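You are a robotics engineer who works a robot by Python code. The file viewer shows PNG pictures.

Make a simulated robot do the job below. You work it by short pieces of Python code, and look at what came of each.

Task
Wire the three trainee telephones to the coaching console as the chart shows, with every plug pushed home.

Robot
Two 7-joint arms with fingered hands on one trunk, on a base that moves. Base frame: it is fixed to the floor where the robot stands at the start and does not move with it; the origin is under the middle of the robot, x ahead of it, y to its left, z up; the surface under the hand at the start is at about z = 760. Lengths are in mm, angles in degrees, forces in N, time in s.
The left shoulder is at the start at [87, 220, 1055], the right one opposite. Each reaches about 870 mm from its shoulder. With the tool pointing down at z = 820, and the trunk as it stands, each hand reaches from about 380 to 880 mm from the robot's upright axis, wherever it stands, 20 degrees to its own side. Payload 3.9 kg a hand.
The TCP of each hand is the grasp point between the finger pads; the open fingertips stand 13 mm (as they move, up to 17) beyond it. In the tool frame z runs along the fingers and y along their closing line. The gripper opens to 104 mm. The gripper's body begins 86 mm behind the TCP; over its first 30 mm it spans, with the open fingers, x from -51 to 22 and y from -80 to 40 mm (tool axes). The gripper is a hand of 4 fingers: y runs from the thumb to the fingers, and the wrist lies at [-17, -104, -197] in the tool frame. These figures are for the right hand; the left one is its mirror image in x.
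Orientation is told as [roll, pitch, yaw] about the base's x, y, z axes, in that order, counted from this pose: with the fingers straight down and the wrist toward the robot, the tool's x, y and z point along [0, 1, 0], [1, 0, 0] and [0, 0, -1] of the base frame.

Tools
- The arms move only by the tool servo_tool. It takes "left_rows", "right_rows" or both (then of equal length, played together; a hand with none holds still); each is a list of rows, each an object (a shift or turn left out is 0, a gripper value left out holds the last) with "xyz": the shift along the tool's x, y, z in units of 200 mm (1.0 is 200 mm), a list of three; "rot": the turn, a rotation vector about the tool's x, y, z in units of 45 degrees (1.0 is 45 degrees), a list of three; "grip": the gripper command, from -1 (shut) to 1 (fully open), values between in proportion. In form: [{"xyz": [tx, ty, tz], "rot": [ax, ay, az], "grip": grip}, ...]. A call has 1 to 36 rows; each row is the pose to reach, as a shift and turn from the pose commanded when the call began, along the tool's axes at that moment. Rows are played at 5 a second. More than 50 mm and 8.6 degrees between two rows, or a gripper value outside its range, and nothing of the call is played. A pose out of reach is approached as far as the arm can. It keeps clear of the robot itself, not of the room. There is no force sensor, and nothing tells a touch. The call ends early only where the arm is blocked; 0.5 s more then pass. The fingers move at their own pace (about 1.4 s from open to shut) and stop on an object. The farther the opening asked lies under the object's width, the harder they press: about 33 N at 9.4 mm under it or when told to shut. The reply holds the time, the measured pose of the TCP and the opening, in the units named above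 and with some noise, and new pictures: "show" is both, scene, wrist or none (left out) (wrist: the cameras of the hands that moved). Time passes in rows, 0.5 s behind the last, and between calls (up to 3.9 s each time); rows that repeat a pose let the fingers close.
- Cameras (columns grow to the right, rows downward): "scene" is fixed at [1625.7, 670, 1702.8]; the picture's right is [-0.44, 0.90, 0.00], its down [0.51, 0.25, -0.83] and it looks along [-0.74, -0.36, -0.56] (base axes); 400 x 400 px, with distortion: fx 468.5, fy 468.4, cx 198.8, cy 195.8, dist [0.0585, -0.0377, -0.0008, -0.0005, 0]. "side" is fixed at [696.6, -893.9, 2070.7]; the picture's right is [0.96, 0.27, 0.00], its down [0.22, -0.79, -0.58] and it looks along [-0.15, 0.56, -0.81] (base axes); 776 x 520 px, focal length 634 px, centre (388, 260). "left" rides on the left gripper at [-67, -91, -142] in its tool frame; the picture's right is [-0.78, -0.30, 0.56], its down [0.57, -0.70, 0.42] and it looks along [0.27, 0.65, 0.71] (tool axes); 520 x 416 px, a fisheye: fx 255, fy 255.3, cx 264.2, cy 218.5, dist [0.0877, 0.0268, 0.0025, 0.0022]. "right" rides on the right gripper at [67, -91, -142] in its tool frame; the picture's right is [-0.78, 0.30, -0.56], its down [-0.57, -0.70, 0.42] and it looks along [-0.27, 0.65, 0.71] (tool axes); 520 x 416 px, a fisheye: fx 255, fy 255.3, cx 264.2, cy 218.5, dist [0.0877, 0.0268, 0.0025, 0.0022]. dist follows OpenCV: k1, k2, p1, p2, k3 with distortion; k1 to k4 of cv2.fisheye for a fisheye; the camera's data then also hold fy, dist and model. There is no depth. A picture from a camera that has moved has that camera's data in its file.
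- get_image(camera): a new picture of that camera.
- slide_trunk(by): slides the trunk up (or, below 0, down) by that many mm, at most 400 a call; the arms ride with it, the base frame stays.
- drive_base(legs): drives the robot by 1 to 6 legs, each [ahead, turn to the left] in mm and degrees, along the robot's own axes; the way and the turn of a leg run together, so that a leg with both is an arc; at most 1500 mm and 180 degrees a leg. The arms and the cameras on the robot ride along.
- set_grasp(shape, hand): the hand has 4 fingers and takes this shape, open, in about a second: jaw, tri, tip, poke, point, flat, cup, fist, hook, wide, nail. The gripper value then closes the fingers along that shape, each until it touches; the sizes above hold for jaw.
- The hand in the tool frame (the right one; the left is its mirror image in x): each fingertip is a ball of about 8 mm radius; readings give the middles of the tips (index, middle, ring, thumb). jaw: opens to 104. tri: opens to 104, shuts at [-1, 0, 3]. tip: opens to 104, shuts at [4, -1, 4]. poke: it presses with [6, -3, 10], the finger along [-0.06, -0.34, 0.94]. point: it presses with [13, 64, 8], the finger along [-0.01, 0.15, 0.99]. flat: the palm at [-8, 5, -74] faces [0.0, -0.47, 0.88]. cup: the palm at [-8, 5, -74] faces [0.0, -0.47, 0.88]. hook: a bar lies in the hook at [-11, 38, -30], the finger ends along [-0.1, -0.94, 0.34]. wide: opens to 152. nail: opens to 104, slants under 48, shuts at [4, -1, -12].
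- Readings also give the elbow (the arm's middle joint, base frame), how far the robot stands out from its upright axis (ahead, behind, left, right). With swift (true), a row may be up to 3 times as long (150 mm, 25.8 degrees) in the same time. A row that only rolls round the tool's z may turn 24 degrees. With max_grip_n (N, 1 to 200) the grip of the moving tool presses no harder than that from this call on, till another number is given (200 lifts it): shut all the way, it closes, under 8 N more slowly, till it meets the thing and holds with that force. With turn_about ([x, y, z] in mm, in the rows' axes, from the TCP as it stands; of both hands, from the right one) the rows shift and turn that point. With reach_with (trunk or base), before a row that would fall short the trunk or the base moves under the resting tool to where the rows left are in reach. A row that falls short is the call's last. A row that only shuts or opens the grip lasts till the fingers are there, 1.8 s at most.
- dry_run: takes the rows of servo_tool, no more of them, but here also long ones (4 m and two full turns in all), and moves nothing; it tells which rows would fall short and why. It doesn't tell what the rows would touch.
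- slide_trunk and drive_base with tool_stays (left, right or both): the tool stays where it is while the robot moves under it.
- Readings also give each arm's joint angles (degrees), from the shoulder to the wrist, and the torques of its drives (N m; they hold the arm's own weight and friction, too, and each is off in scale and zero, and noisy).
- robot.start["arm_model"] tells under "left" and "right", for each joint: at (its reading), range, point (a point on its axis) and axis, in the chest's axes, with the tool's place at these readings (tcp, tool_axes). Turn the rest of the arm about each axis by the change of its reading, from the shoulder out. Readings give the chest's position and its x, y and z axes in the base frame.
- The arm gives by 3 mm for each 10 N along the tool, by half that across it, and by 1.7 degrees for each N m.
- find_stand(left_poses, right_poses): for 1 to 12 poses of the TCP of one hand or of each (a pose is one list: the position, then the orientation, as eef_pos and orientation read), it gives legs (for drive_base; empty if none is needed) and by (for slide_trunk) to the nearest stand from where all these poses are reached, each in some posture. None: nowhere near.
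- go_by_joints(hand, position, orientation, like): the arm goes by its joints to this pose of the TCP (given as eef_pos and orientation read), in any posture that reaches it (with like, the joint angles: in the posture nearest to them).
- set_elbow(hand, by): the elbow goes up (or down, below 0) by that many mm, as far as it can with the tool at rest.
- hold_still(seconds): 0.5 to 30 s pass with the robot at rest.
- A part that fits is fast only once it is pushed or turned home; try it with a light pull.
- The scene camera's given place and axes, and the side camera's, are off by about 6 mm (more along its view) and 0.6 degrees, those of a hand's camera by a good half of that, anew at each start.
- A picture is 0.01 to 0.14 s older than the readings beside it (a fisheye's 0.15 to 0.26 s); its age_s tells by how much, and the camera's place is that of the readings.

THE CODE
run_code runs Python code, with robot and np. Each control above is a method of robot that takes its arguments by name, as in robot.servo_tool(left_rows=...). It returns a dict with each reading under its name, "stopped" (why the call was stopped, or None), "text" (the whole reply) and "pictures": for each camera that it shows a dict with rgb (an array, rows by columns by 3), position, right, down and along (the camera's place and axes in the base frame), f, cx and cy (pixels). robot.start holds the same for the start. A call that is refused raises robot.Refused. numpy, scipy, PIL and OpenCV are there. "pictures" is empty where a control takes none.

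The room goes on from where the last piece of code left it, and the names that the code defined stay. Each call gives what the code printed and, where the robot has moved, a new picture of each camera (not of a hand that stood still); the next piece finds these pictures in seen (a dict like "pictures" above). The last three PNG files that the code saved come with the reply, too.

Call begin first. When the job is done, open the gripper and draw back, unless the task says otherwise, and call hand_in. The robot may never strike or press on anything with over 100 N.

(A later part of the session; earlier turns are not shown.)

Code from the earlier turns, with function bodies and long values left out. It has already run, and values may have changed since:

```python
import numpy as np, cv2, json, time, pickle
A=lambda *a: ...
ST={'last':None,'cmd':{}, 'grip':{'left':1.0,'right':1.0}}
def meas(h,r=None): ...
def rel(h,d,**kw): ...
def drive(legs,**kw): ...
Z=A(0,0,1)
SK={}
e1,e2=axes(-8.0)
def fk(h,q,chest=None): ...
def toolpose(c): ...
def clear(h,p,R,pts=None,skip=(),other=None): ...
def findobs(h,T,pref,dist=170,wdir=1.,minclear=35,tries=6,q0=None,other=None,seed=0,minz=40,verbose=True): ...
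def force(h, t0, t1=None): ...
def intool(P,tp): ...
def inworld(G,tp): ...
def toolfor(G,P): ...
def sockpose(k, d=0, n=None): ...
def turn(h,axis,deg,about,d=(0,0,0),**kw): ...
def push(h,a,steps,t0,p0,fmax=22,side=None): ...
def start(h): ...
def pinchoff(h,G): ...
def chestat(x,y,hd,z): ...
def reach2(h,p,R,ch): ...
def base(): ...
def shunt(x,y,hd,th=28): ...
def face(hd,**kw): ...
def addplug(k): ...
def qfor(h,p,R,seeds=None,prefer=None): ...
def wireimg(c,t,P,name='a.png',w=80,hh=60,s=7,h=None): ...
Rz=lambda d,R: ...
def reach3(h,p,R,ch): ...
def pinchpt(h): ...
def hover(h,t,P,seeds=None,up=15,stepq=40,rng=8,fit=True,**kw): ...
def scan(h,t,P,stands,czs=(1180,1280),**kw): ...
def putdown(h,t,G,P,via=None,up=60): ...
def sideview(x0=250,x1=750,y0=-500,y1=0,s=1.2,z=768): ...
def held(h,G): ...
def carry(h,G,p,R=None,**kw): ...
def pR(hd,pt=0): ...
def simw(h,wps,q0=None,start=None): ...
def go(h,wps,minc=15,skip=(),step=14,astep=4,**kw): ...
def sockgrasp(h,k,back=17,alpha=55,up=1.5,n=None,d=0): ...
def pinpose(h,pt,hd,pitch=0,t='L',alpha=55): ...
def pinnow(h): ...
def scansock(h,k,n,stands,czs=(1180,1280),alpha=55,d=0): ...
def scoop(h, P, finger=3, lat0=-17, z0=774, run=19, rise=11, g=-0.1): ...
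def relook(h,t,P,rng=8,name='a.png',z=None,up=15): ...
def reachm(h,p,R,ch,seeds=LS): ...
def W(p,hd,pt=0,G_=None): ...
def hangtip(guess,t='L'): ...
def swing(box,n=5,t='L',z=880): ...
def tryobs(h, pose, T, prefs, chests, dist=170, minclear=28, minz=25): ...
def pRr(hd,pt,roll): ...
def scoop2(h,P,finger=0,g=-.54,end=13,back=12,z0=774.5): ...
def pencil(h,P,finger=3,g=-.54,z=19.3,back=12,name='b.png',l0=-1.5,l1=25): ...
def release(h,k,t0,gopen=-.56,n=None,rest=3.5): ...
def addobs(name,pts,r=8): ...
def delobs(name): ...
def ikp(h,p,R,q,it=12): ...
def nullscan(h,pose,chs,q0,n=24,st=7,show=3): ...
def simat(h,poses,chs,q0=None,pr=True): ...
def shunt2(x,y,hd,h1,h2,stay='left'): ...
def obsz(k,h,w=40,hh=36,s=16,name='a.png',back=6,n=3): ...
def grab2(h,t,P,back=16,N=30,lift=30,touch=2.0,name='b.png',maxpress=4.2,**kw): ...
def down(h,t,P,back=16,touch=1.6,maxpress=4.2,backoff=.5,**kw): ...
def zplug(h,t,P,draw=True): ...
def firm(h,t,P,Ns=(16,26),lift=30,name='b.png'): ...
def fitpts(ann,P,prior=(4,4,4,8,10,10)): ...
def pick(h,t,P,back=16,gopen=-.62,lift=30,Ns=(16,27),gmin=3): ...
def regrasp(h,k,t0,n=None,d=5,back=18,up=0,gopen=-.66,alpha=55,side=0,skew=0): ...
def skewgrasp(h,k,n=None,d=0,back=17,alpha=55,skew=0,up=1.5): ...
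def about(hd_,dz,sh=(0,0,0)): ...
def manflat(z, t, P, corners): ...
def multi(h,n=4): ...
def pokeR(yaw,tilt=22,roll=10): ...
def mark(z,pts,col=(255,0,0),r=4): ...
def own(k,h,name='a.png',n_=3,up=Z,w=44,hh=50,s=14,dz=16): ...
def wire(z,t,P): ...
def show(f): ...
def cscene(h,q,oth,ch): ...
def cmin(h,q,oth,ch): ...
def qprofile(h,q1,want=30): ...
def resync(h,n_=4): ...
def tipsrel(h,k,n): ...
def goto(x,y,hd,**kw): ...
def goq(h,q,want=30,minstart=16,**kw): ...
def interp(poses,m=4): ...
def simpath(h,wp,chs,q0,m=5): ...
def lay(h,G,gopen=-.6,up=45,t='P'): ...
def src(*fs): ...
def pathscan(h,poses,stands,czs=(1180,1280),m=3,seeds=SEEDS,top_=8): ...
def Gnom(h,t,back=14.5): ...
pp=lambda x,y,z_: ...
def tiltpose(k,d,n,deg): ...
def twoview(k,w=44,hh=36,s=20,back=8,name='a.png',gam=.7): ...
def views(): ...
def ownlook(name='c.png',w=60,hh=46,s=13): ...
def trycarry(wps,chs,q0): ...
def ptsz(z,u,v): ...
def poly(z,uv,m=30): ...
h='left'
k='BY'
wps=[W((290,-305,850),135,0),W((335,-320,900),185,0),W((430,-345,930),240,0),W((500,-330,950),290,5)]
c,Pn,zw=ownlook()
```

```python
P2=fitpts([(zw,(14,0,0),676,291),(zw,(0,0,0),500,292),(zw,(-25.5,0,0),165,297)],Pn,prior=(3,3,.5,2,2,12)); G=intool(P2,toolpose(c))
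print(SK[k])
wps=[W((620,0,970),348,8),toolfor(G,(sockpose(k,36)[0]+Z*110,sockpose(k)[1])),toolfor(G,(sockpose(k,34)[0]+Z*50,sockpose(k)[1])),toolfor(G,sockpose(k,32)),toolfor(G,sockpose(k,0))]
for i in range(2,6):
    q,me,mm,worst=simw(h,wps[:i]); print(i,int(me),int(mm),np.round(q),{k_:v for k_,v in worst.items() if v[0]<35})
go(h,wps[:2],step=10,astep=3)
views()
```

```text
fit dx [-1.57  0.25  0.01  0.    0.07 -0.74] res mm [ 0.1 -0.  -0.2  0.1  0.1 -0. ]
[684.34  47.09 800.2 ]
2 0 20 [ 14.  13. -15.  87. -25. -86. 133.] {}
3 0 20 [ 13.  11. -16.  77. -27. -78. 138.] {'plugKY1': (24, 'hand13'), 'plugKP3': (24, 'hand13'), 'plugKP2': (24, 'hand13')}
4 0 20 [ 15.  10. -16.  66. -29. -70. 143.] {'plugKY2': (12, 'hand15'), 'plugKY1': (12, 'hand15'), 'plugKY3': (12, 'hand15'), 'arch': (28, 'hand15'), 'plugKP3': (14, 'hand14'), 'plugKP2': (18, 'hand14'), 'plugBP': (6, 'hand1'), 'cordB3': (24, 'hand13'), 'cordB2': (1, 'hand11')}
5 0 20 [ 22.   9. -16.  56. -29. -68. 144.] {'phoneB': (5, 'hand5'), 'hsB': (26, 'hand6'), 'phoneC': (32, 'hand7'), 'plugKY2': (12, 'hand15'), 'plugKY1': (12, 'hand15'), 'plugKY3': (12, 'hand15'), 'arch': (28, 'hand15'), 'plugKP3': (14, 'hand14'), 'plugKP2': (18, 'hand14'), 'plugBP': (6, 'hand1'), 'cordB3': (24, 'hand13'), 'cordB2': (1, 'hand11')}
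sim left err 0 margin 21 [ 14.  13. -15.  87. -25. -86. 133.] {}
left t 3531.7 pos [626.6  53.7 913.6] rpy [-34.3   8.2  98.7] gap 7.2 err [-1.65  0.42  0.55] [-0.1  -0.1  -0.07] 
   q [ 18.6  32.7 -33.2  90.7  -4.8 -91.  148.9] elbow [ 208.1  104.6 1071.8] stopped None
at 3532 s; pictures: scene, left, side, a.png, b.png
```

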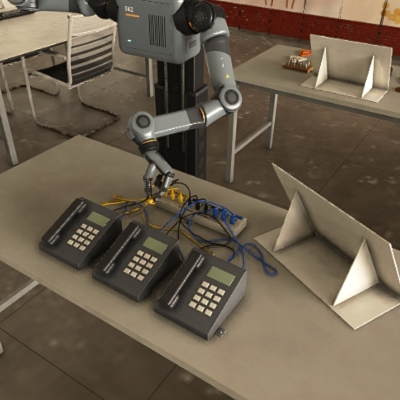

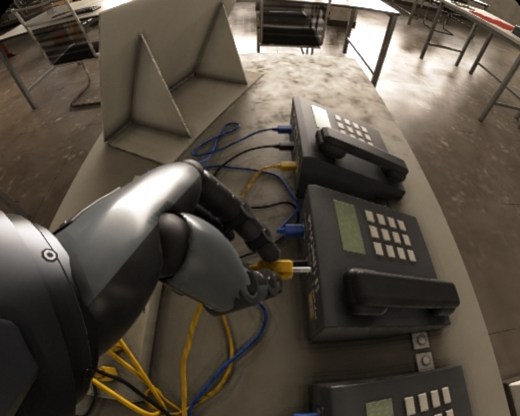

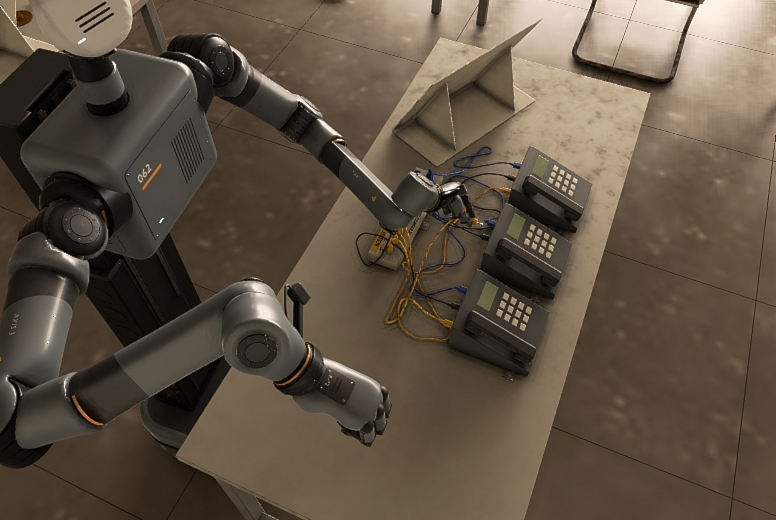

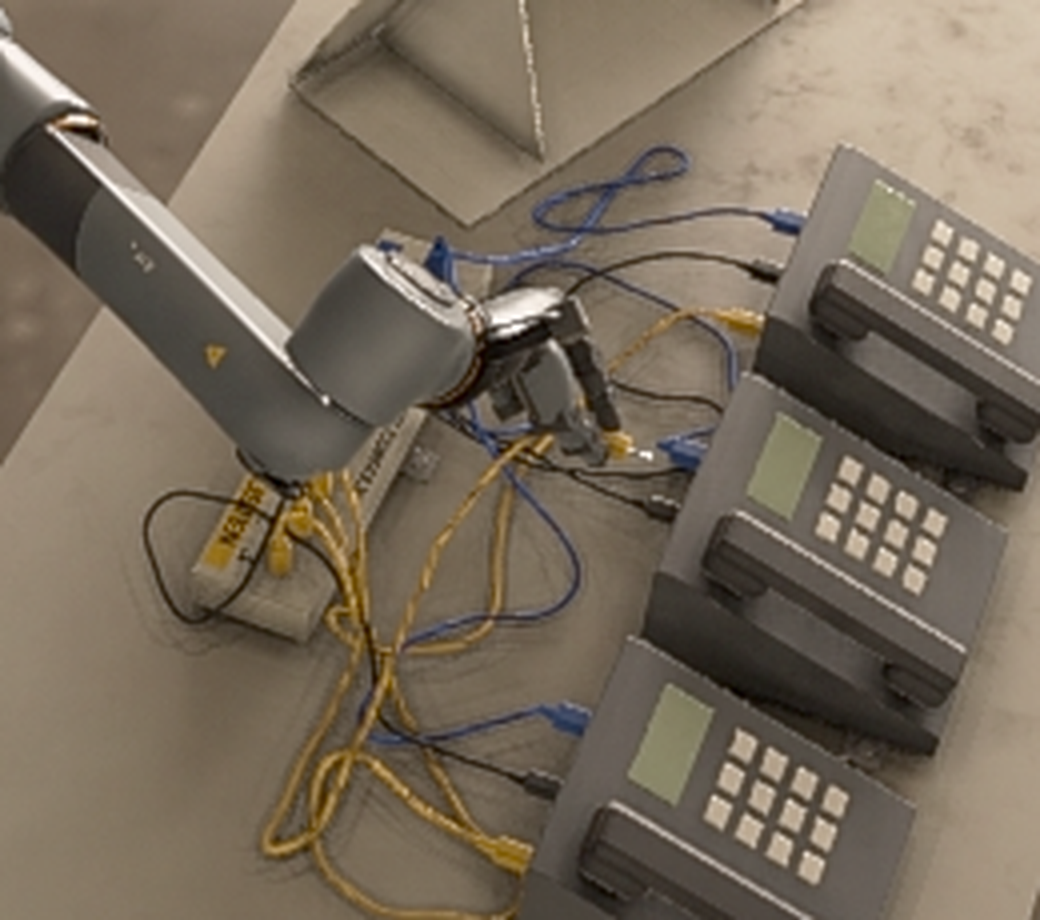

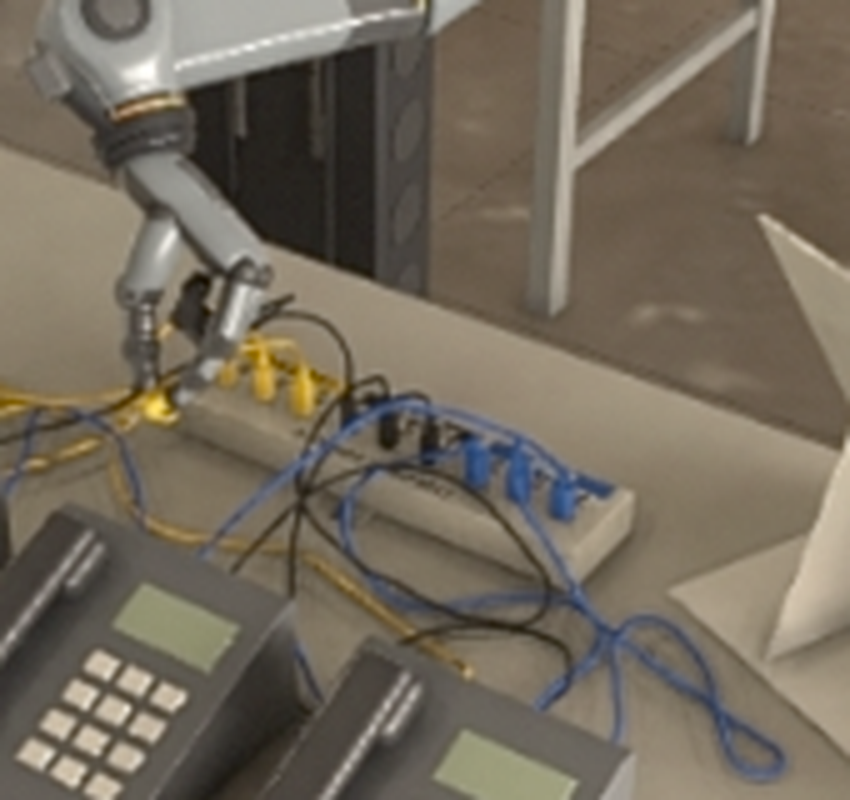

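```python
go(h,[toolfor(G,(sockpose(k,33)[0]+Z*50,sockpose(k)[1]))],step=9,astep=3,minc=10)
q,me,mm,worst=simw(h,[toolfor(G,sockpose(k,30)),toolfor(G,sockpose(k,5))]); fkq=fk(h,q)
qo=findobs('right',SK[k]-e1*15,(-.25,-.85,.42),dist=200,minclear=32,minz=25,q0=A([51,1,-54,42,15,-1,-16]),other=tuple(fkq[:3]),wdir=1.6)
po,Ro,pts=fk('right',A(qo))[:3]; print(po,{k_:v for k_,v in clear('right',po,Ro,pts).items() if v[0]<60})
qup=qfor('right',po+Z*110-e2*30,Ro,seeds=[qo]); p_,R_,pts_=fk('right',qup)[:3]
print({k_:v for k_,v in clear('right',p_,R_,pts_).items() if v[0]<70})
q,me,mm,worst=simw('right',[(po,Ro)],q0=qup,start=(p_,R_)); print(int(me),int(mm),np.round(q),{k_:v for k_,v in worst.items() if v[0]<50})
```

```text
sim left err 0 margin 26 [ 15.  20. -25.  78. -19. -81. 144.] {'plugKY1': (25, 'hand13'), 'plugKP3': (25, 'hand13'), 'plugKP2': (25, 'hand13')}
left t 3533.5 pos [631.5  52.1 853. ] rpy [-34.3   8.2  98.8] gap 7.2 err [ 0.28 -0.76 -0.05] [-0.1  -0.1   0.03] 
   q [ 18.9  30.1 -36.9  80.5  -6.7 -83.  153.5] elbow [ 205.8   91.8 1064.1] stopped None
obs right cost 2.6 q [ 54.  -1. -58.  35.  14.   7. -20.] cam [ 593. -207.  948.] d 306 dir [-0.25 -0.84  0.48] pix [112.  75.] {'hsC': (37, 'hand5'), 'other': (42, 'hand4/hand19')}
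[ 750.02 -119.25  950.43] {'hsC': (37, 'hand5')}
qfor [ 57.  19. -63.  66.  15.  -8.  -7.] margin 42
{}
0 21 [ 54.  -1. -59.  35.  15.   7. -21.] {'hsC': (37, 'hand5')}
at 3533 s; pictures: scene, left, side
```

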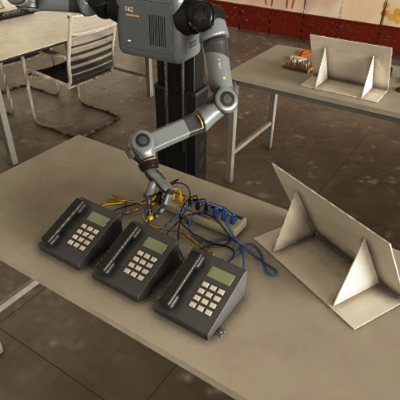

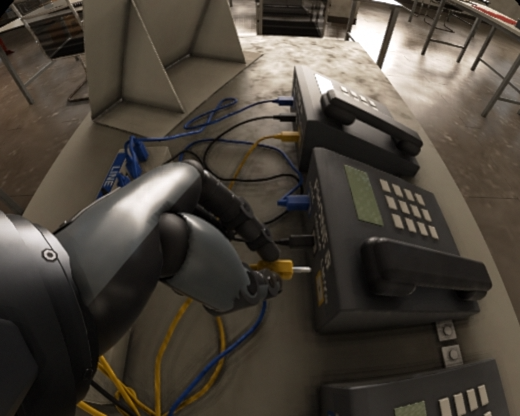

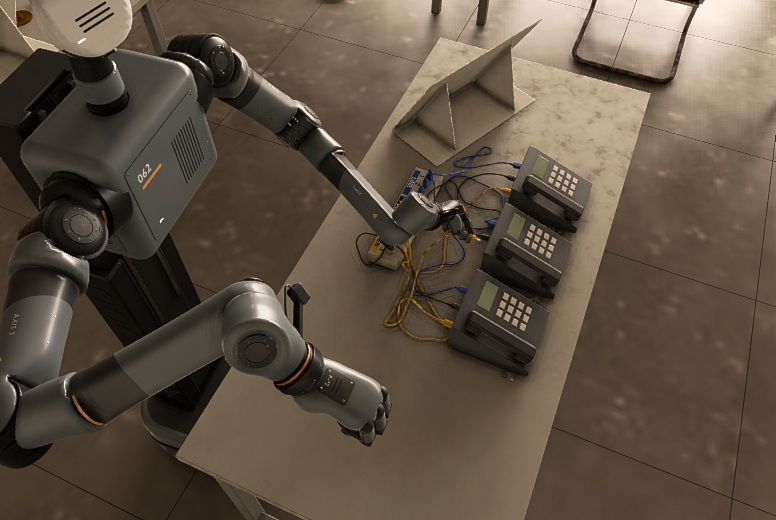

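```python
goq('right',qup)
go('right',[(po+Z*8,Ro)],step=12)
t0,p0=start(h)
go(h,[toolfor(G,(sockpose(k,30)[0]+Z*22,sockpose(k)[1]))],step=7,minc=10,skip=('plugBP','cordB2'))
print(force(h,t0))
go(h,[toolfor(G,sockpose(k,28))],step=6,minc=10,skip=('plugBP','cordB2'))
print(force(h,t0))
zs=twoview(k,w=72,hh=48,s=13.5,back=26)
```

```text
goq guard start 328 goal 102 worst 102 z 1248/1060 min 1060
goq vias 0 clear 30
right t 3537.8 pos [ 745.5 -145.8 1060.5] rpy [-55.4 -19.1  87.7] gap 15.1 err [0.64 2.05 0.2 ] [ 0.   -0.13 -0.14] 
   q [ 56.6  18.  -62.8  66.2  14.7  -8.9  -8.1] elbow [ 321.8 -506.4 1160.8] stopped None
right clear {}
sim right err 0 margin 23 [ 53.   0. -58.  38.  14.   5. -20.] {}
right t 3540.2 pos [ 751.  -118.7  959. ] rpy [-55.4 -19.2  87.9] gap 15.1 err [0.98 0.55 0.57] [ 0.08 -0.13  0.06] 
   q [ 53.3  -0.6 -57.7  37.1  11.6   6.  -17.7] elbow [ 298.1 -415.  1134.2] stopped None
sim left err 0 margin 21 [ 18.  24. -32.  73. -13. -78. 151.] {'plugKY2': (17, 'hand14'), 'plugKY1': (17, 'hand14'), 'plugKY3': (24, 'hand15'), 'plugKP3': (17, 'hand14'), 'plugKP2': (18, 'hand14'), 'plugBP': (15, 'hand1'), 'cordB2': (16, 'hand11')}
left t 3542.2 pos [633.   52.7 827. ] rpy [-34.2   8.3  98.7] gap 7.9 err [-1.19  0.25  1.95] [-0.21 -0.02 -0.08] 
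   q [ 19.5  28.2 -38.1  74.8  -7.8 -79.1 155.3] elbow [ 208.7   80.7 1061.8] stopped None
[ 0.61  0.41 -0.26]
sim left err 0 margin 19 [ 19.  22. -33.  68. -15. -75. 153.] {'phoneB': (33, 'hand5'), 'plugKY2': (16, 'hand15'), 'plugKY1': (16, 'hand15'), 'plugKY3': (16, 'hand15'), 'arch': (31, 'hand15'), 'plugKP3': (17, 'hand15'), 'plugKP2': (19, 'hand14'), 'plugBP': (6, 'hand1'), 'cordB3': (27, 'hand13'), 'cordB2': (0, 'hand11')}
left t 3543.3 pos [636.4  50.3 803.1] rpy [-34.2   8.1  98.7] gap 7.9 err [ 0.23 -1.87  0.05] [-0.02  0.01 -0.08] 
   q [ 20.5  26.4 -39.2  69.2  -8.7 -75.6 157. ] elbow [ 213.3   72.6 1060.7] stopped None
[-0.18  0.15  0.72]
sock [832. 324.] 10 out [700. 323.] ey [-0.07 -0.5  -0.86] ex [ 0.98 -0.22  0.05]
sock [827. 324.] 10 out [697. 323.] ey [-0.13 -0.91 -0.39] ex [ 0.97 -0.19  0.13]
at 3544 s; pictures: scene, right, left, side, a.png
```

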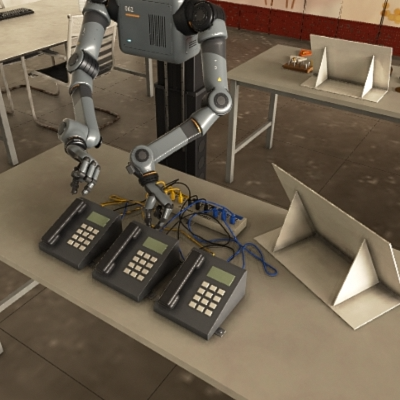

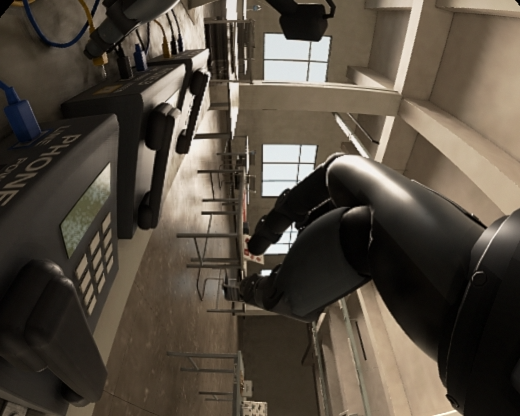

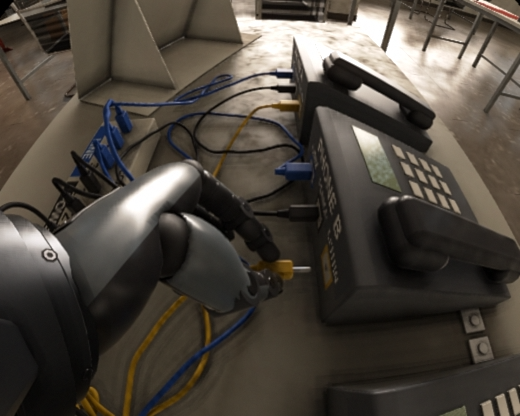

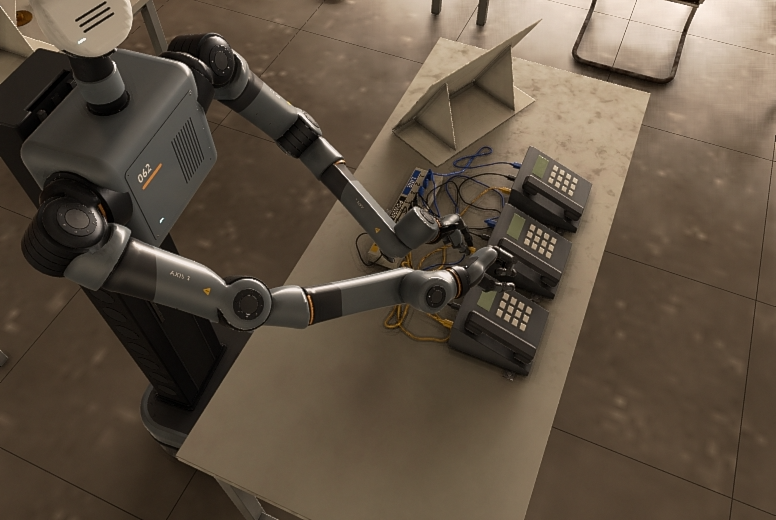

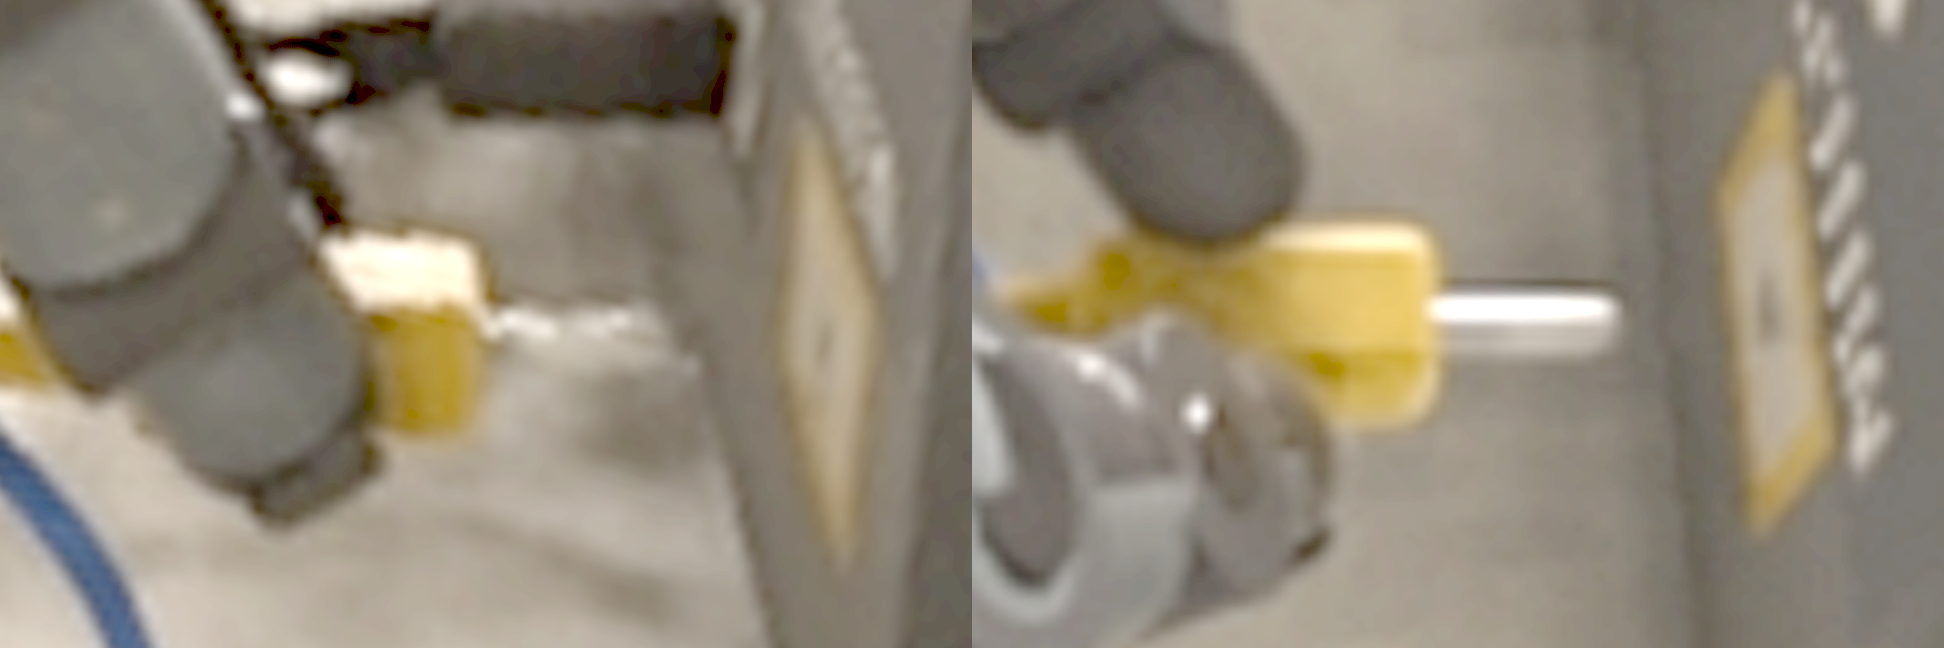

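```python
Pc=inworld(G,ST['cmd'][h]); tip=Pc[0]+Pc[1][:,0]*14
turn(h,e2,2.5,tip)
rel(h,e2*2-Z*2+e1*7,quiet=True,hold=2,step=2.5)
zs=twoview(k,w=50,hh=36,s=19,back=15)
```

```text
sock [756. 342.] 10 out [569. 341.] ey [-0.07 -0.5  -0.86] ex [ 0.97 -0.25  0.06]
sock [755. 342.] 10 out [568. 342.] ey [-0.13 -0.91 -0.39] ex [ 0.98 -0.19  0.11]
at 3547 s; pictures: scene, left, side, a.png
```

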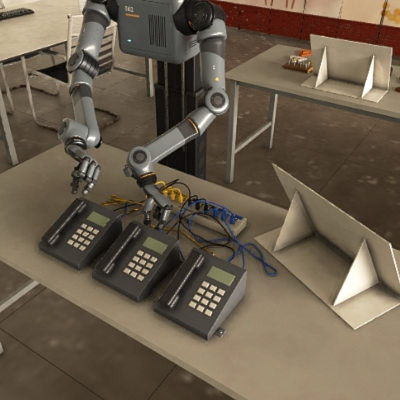

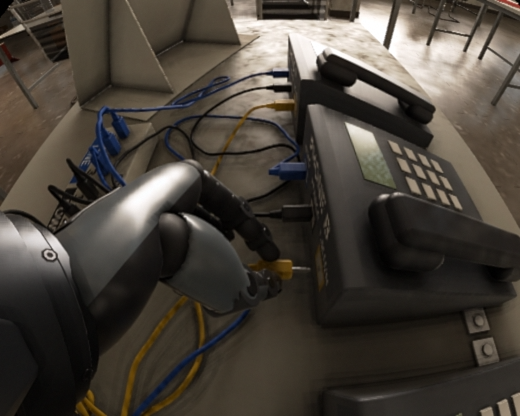

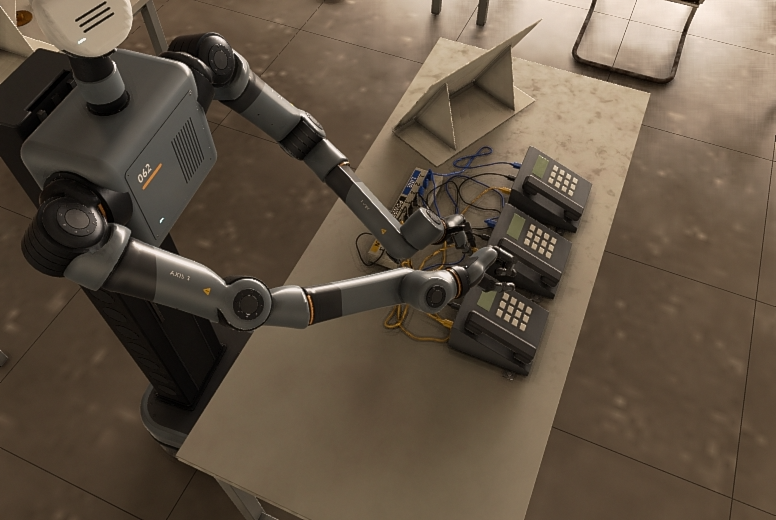

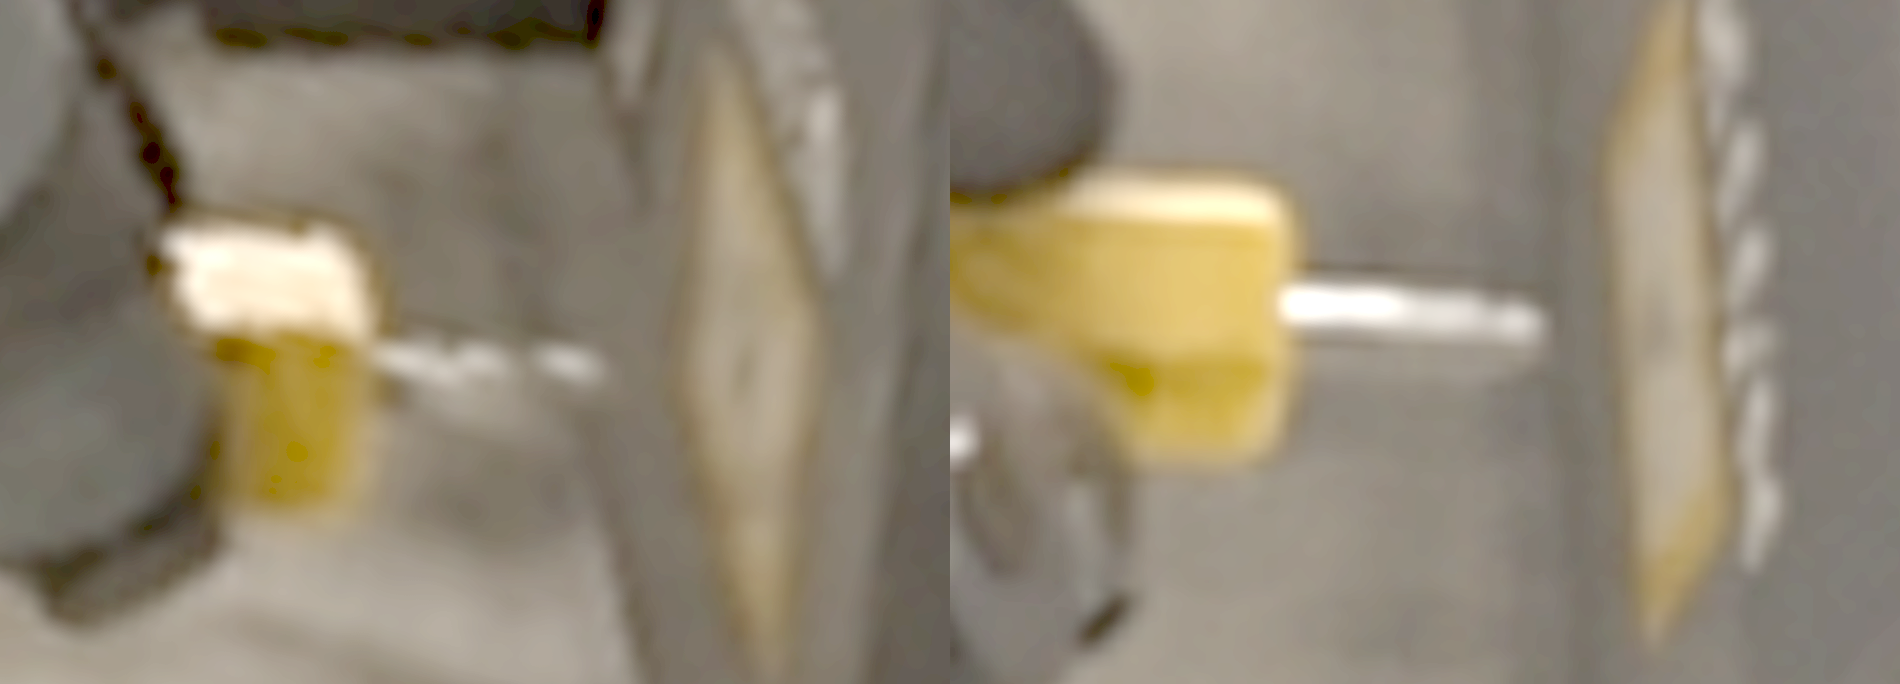

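```python
rel(h,e2*.9+e1*4,quiet=True,hold=2,step=2)
zs=twoview(k,w=40,hh=30,s=24,back=10)
```

```text
sock [716. 359.] 10 out [479. 359.] ey [-0.07 -0.5  -0.86] ex [ 0.96 -0.26  0.07]
sock [716. 360.] 10 out [480. 360.] ey [-0.13 -0.92 -0.38] ex [ 0.98 -0.19  0.12]
at 3549 s; pictures: scene, left, side, a.png
```

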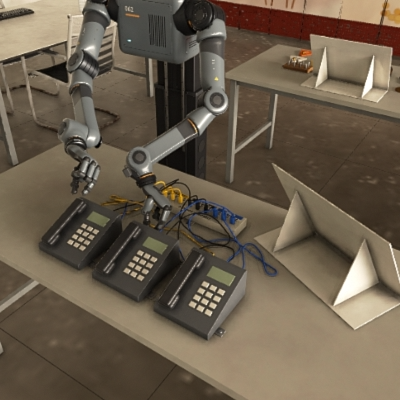

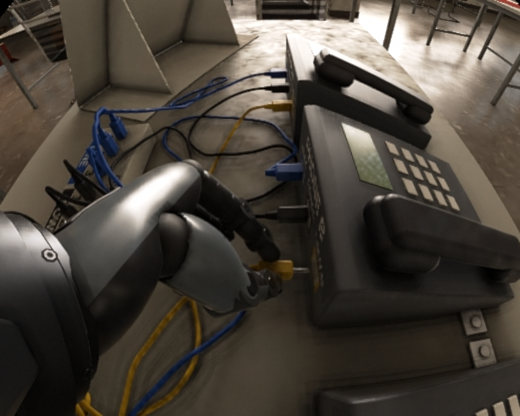

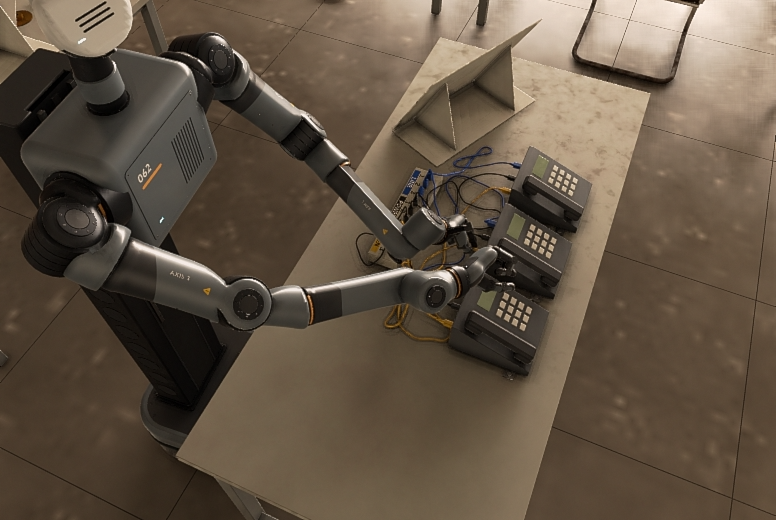

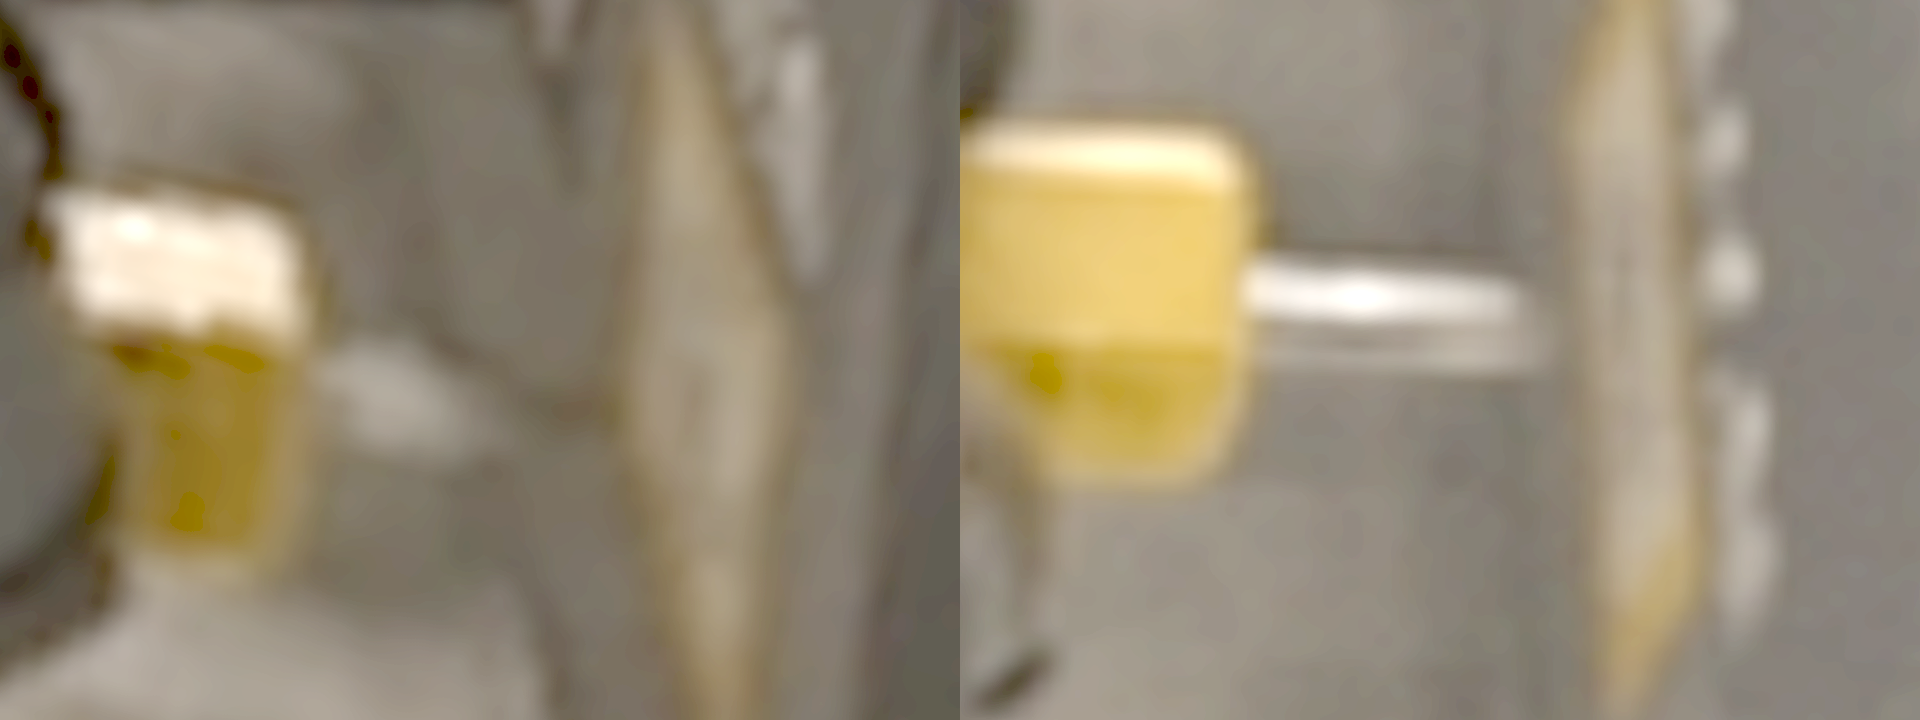

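```python
rel(h,e2*.45,quiet=True,hold=1,step=2)
t0,p0=start(h)
push(h,e1,[1.5,1.2,1.2,1.2,1.2,1.2],t0,p0,fmax=4.5)
zs=twoview(k,w=50,hh=36,s=19,back=15)
```

```text
cmd 1.5 meas 1.0 side [-0.1 -0.5  0.7] F [ 0.  1. -0.] gap 7.0
cmd 2.7 meas 1.2 side [-0.1 -0.5  1. ] F [-1. -0.  0.] gap 7.0
cmd 3.9 meas 3.1 side [-0.1 -0.8  0. ] F [-1. -1.  1.] gap 7.0
cmd 5.1 meas 4.9 side [0.  0.2 0.6] F [-1.  0. -0.] gap 7.0
cmd 6.3 meas 5.1 side [0.1 0.6 0.9] F [-2. -0.  1.] gap 8.7
cmd 7.5 meas 6.3 side [-0.1 -0.4  1.6] F [-2.  1.  1.] gap 8.2
sock [755. 342.] 10 out [569. 342.] ey [-0.07 -0.5  -0.86] ex [ 0.97 -0.25  0.06]
sock [758. 342.] 10 out [569. 341.] ey [-0.13 -0.92 -0.37] ex [ 0.99 -0.16  0.05]
at 3555 s; pictures: scene, left, side, a.png
```

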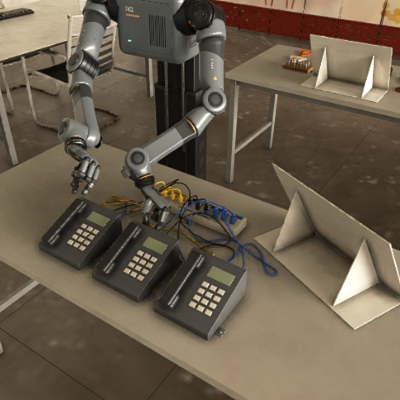

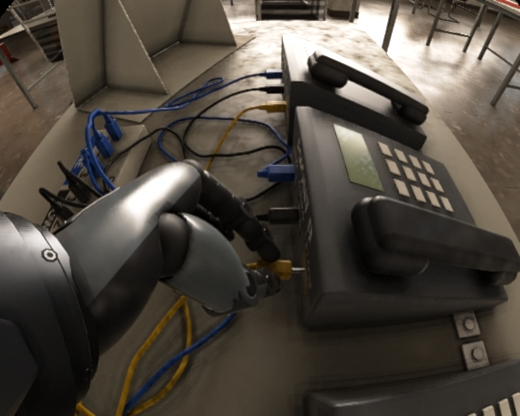

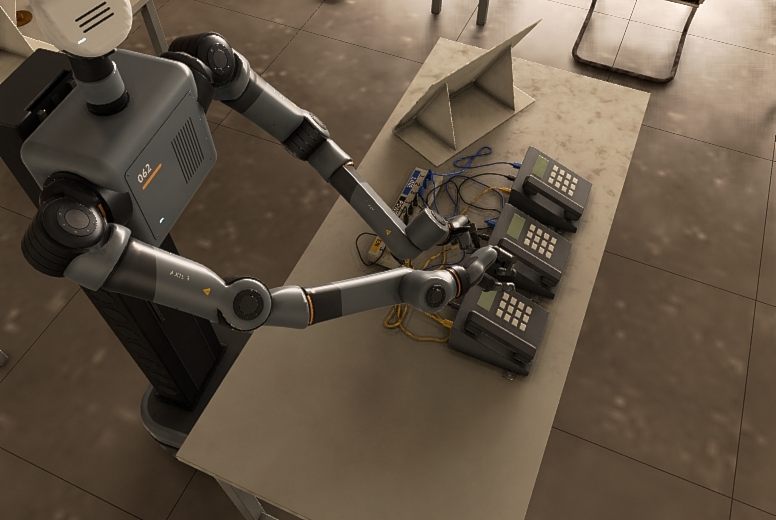

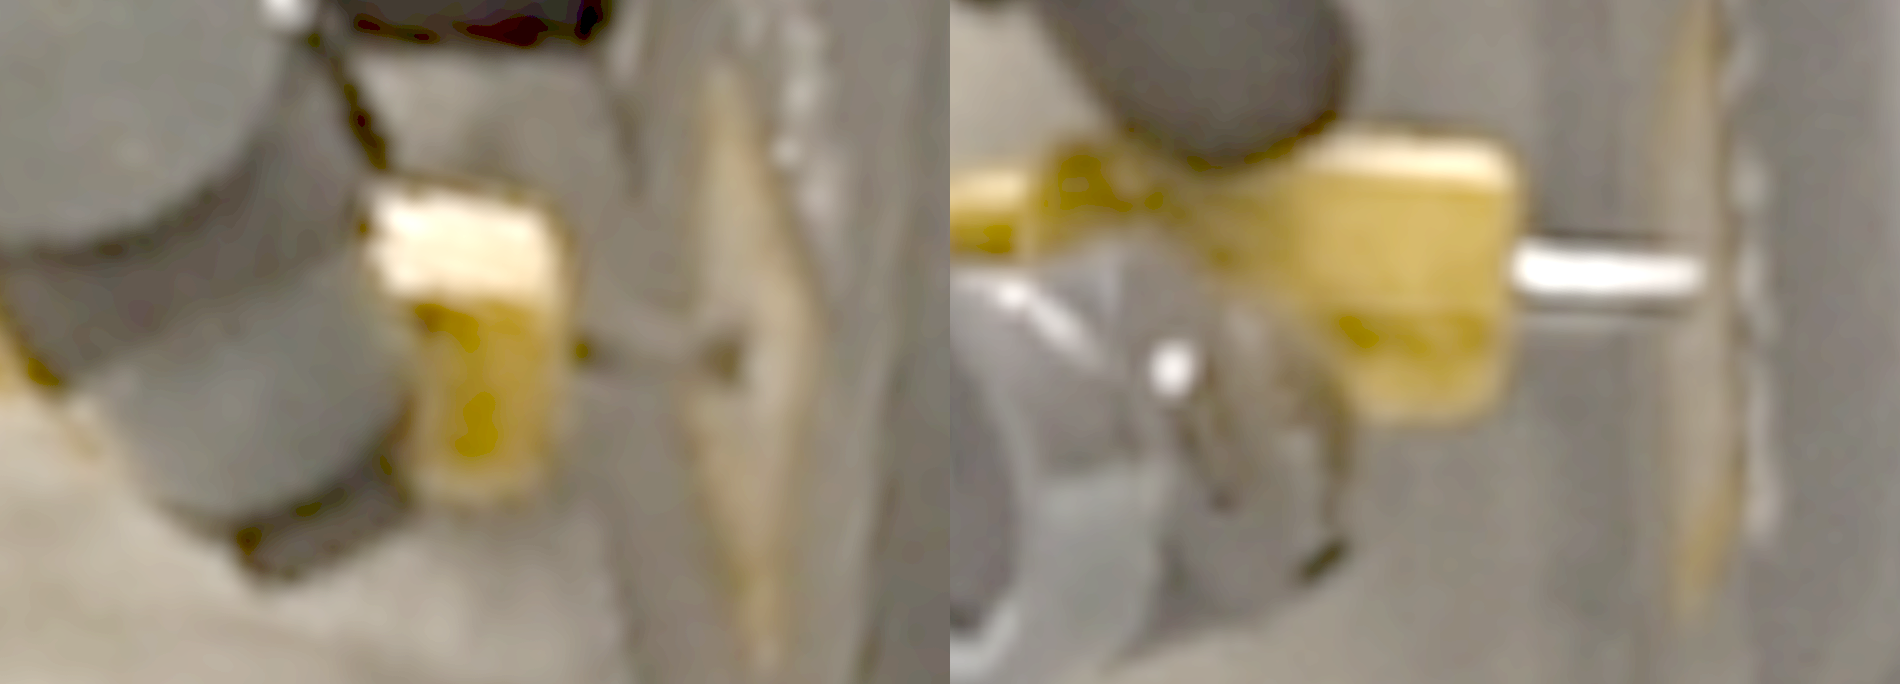

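```python
rel(h,-e2*.8-Z*.9,quiet=True,hold=1,step=1)
push(h,e1,[1.3]*7,t0,p0,fmax=11)
zs=twoview(k,w=60,hh=40,s=16,back=16)
```

```text
cmd 8.8 meas 6.6 side [0.  0.1 0.9] F [-4.  2.  0.] gap 7.0
cmd 10.1 meas 7.0 side [-0.1 -0.5  1.9] F [-4.  3. -0.] gap 7.0
cmd 11.4 meas 10.9 side [-0.2 -1.5  1.1] F [-5.  2.  0.] gap 7.0
cmd 12.7 meas 11.3 side [-0.2 -1.6  1. ] F [-6.  2.  2.] gap 7.0
cmd 14.0 meas 10.5 side [-0.2 -1.7  2.1] F [-8.  1.  2.] gap 7.0
cmd 15.3 meas 11.6 side [-0.3 -1.8  1.4] F [-9.  2.  3.] gap 7.0
cmd 16.6 meas 13.1 side [-0.2 -1.7  2.3] F [-10.   2.   2.] gap 7.0
sock [732. 320.] 10 out [574. 320.] ey [-0.07 -0.51 -0.86] ex [ 0.97 -0.25  0.07]
sock [735. 319.] 10 out [575. 319.] ey [-0.13 -0.92 -0.38] ex [ 0.99 -0.15  0.03]
at 3561 s; pictures: scene, left, side, a.png
```

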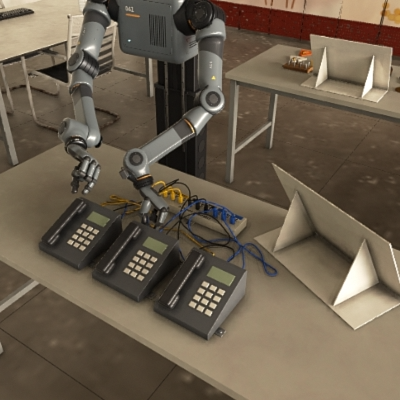

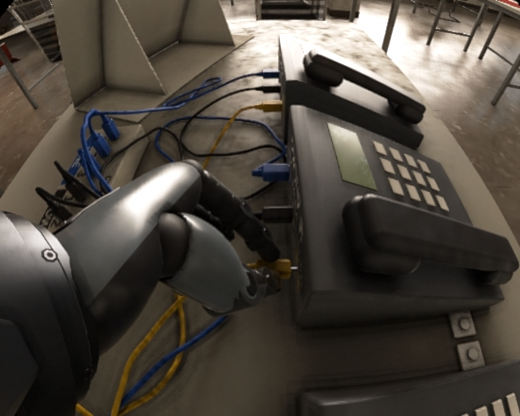

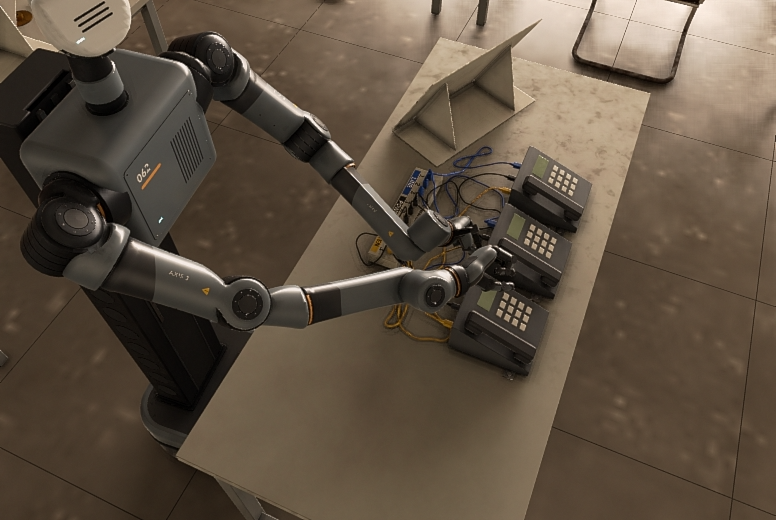

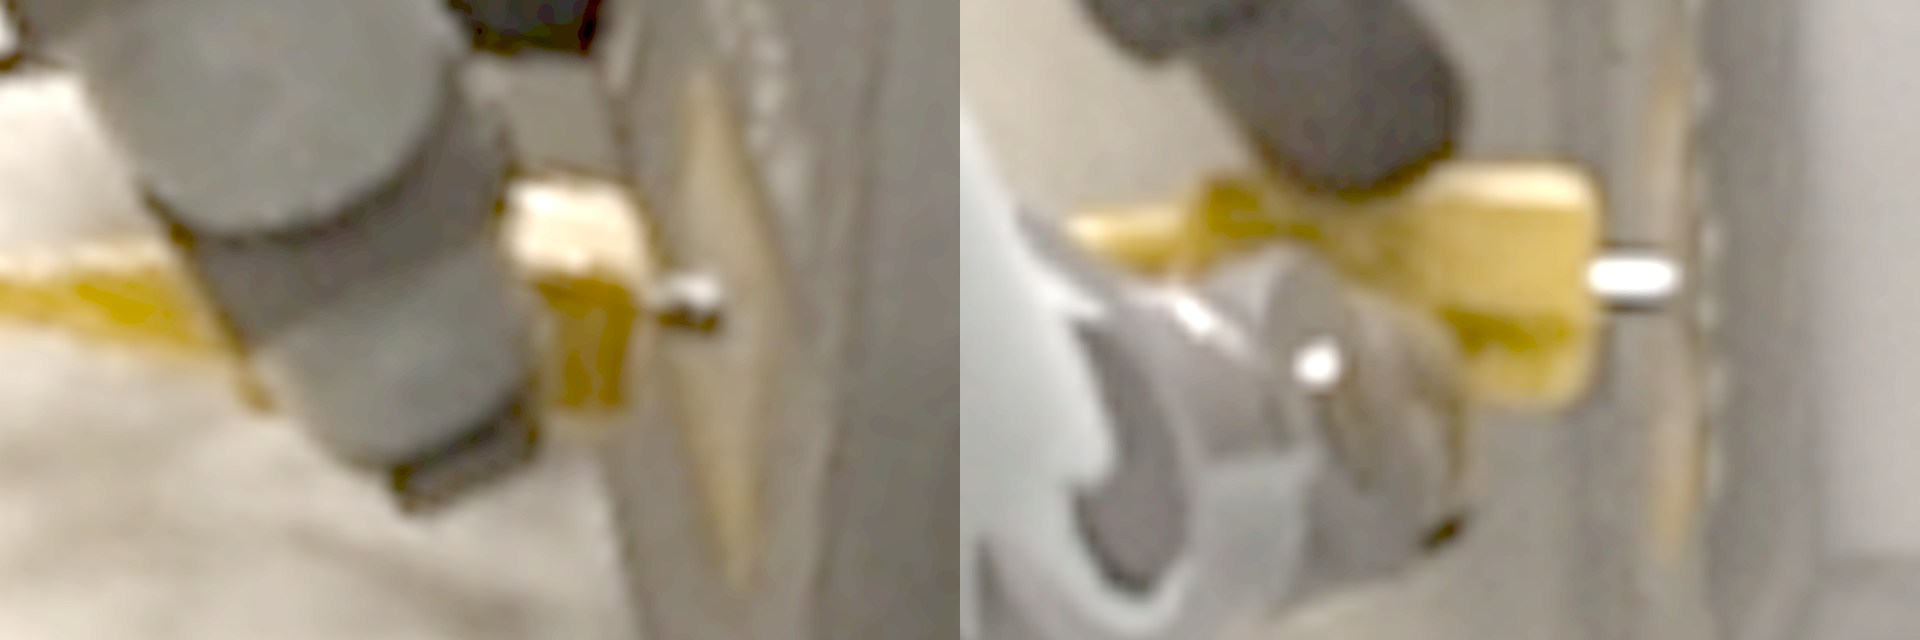

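```python
push(h,e1,[1.2]*10,t0,p0,fmax=16.5)
zs=twoview(k,w=60,hh=40,s=16,back=16)
```

```text
cmd 17.8 meas 12.0 side [-0.3 -2.2  2.9] F [-10.   3.   1.] gap 7.0
cmd 19.0 meas 14.1 side [-0.2 -1.5  1.1] F [-13.   3.   3.] gap 7.1
cmd 20.2 meas 14.4 side [-0.2 -1.5  1.3] F [-13.   3.   2.] gap 7.1
cmd 21.4 meas 16.5 side [-0.2 -1.3  1.7] F [-11.   2.   2.] gap 7.0
cmd 22.6 meas 17.0 side [-0.2 -1.2  1.5] F [-13.   1.   3.] gap 7.0
cmd 23.8 meas 17.8 side [-0.3 -1.9  1.2] F [-13.   2.   2.] gap 7.1
cmd 25.0 meas 17.9 side [-0.3 -1.9  1. ] F [-15.   1.   2.] gap 7.1
cmd 26.2 meas 20.4 side [-0.3 -2.3  1.5] F [-13.   2.   3.] gap 7.1
cmd 27.4 meas 21.2 side [-0.3 -2.2  1.4] F [-13.   2.   2.] gap 7.3
cmd 28.6 meas 21.4 side [-0.3 -2.1  1.5] F [-16.   1.   2.] gap 7.2
sock [732. 320.] 10 out [574. 319.] ey [-0.07 -0.51 -0.86] ex [ 0.97 -0.25  0.07]
sock [736. 319.] 10 out [576. 319.] ey [-0.13 -0.92 -0.38] ex [ 0.99 -0.13 -0.03]
at 3568 s; pictures: scene, left, side, a.png
```

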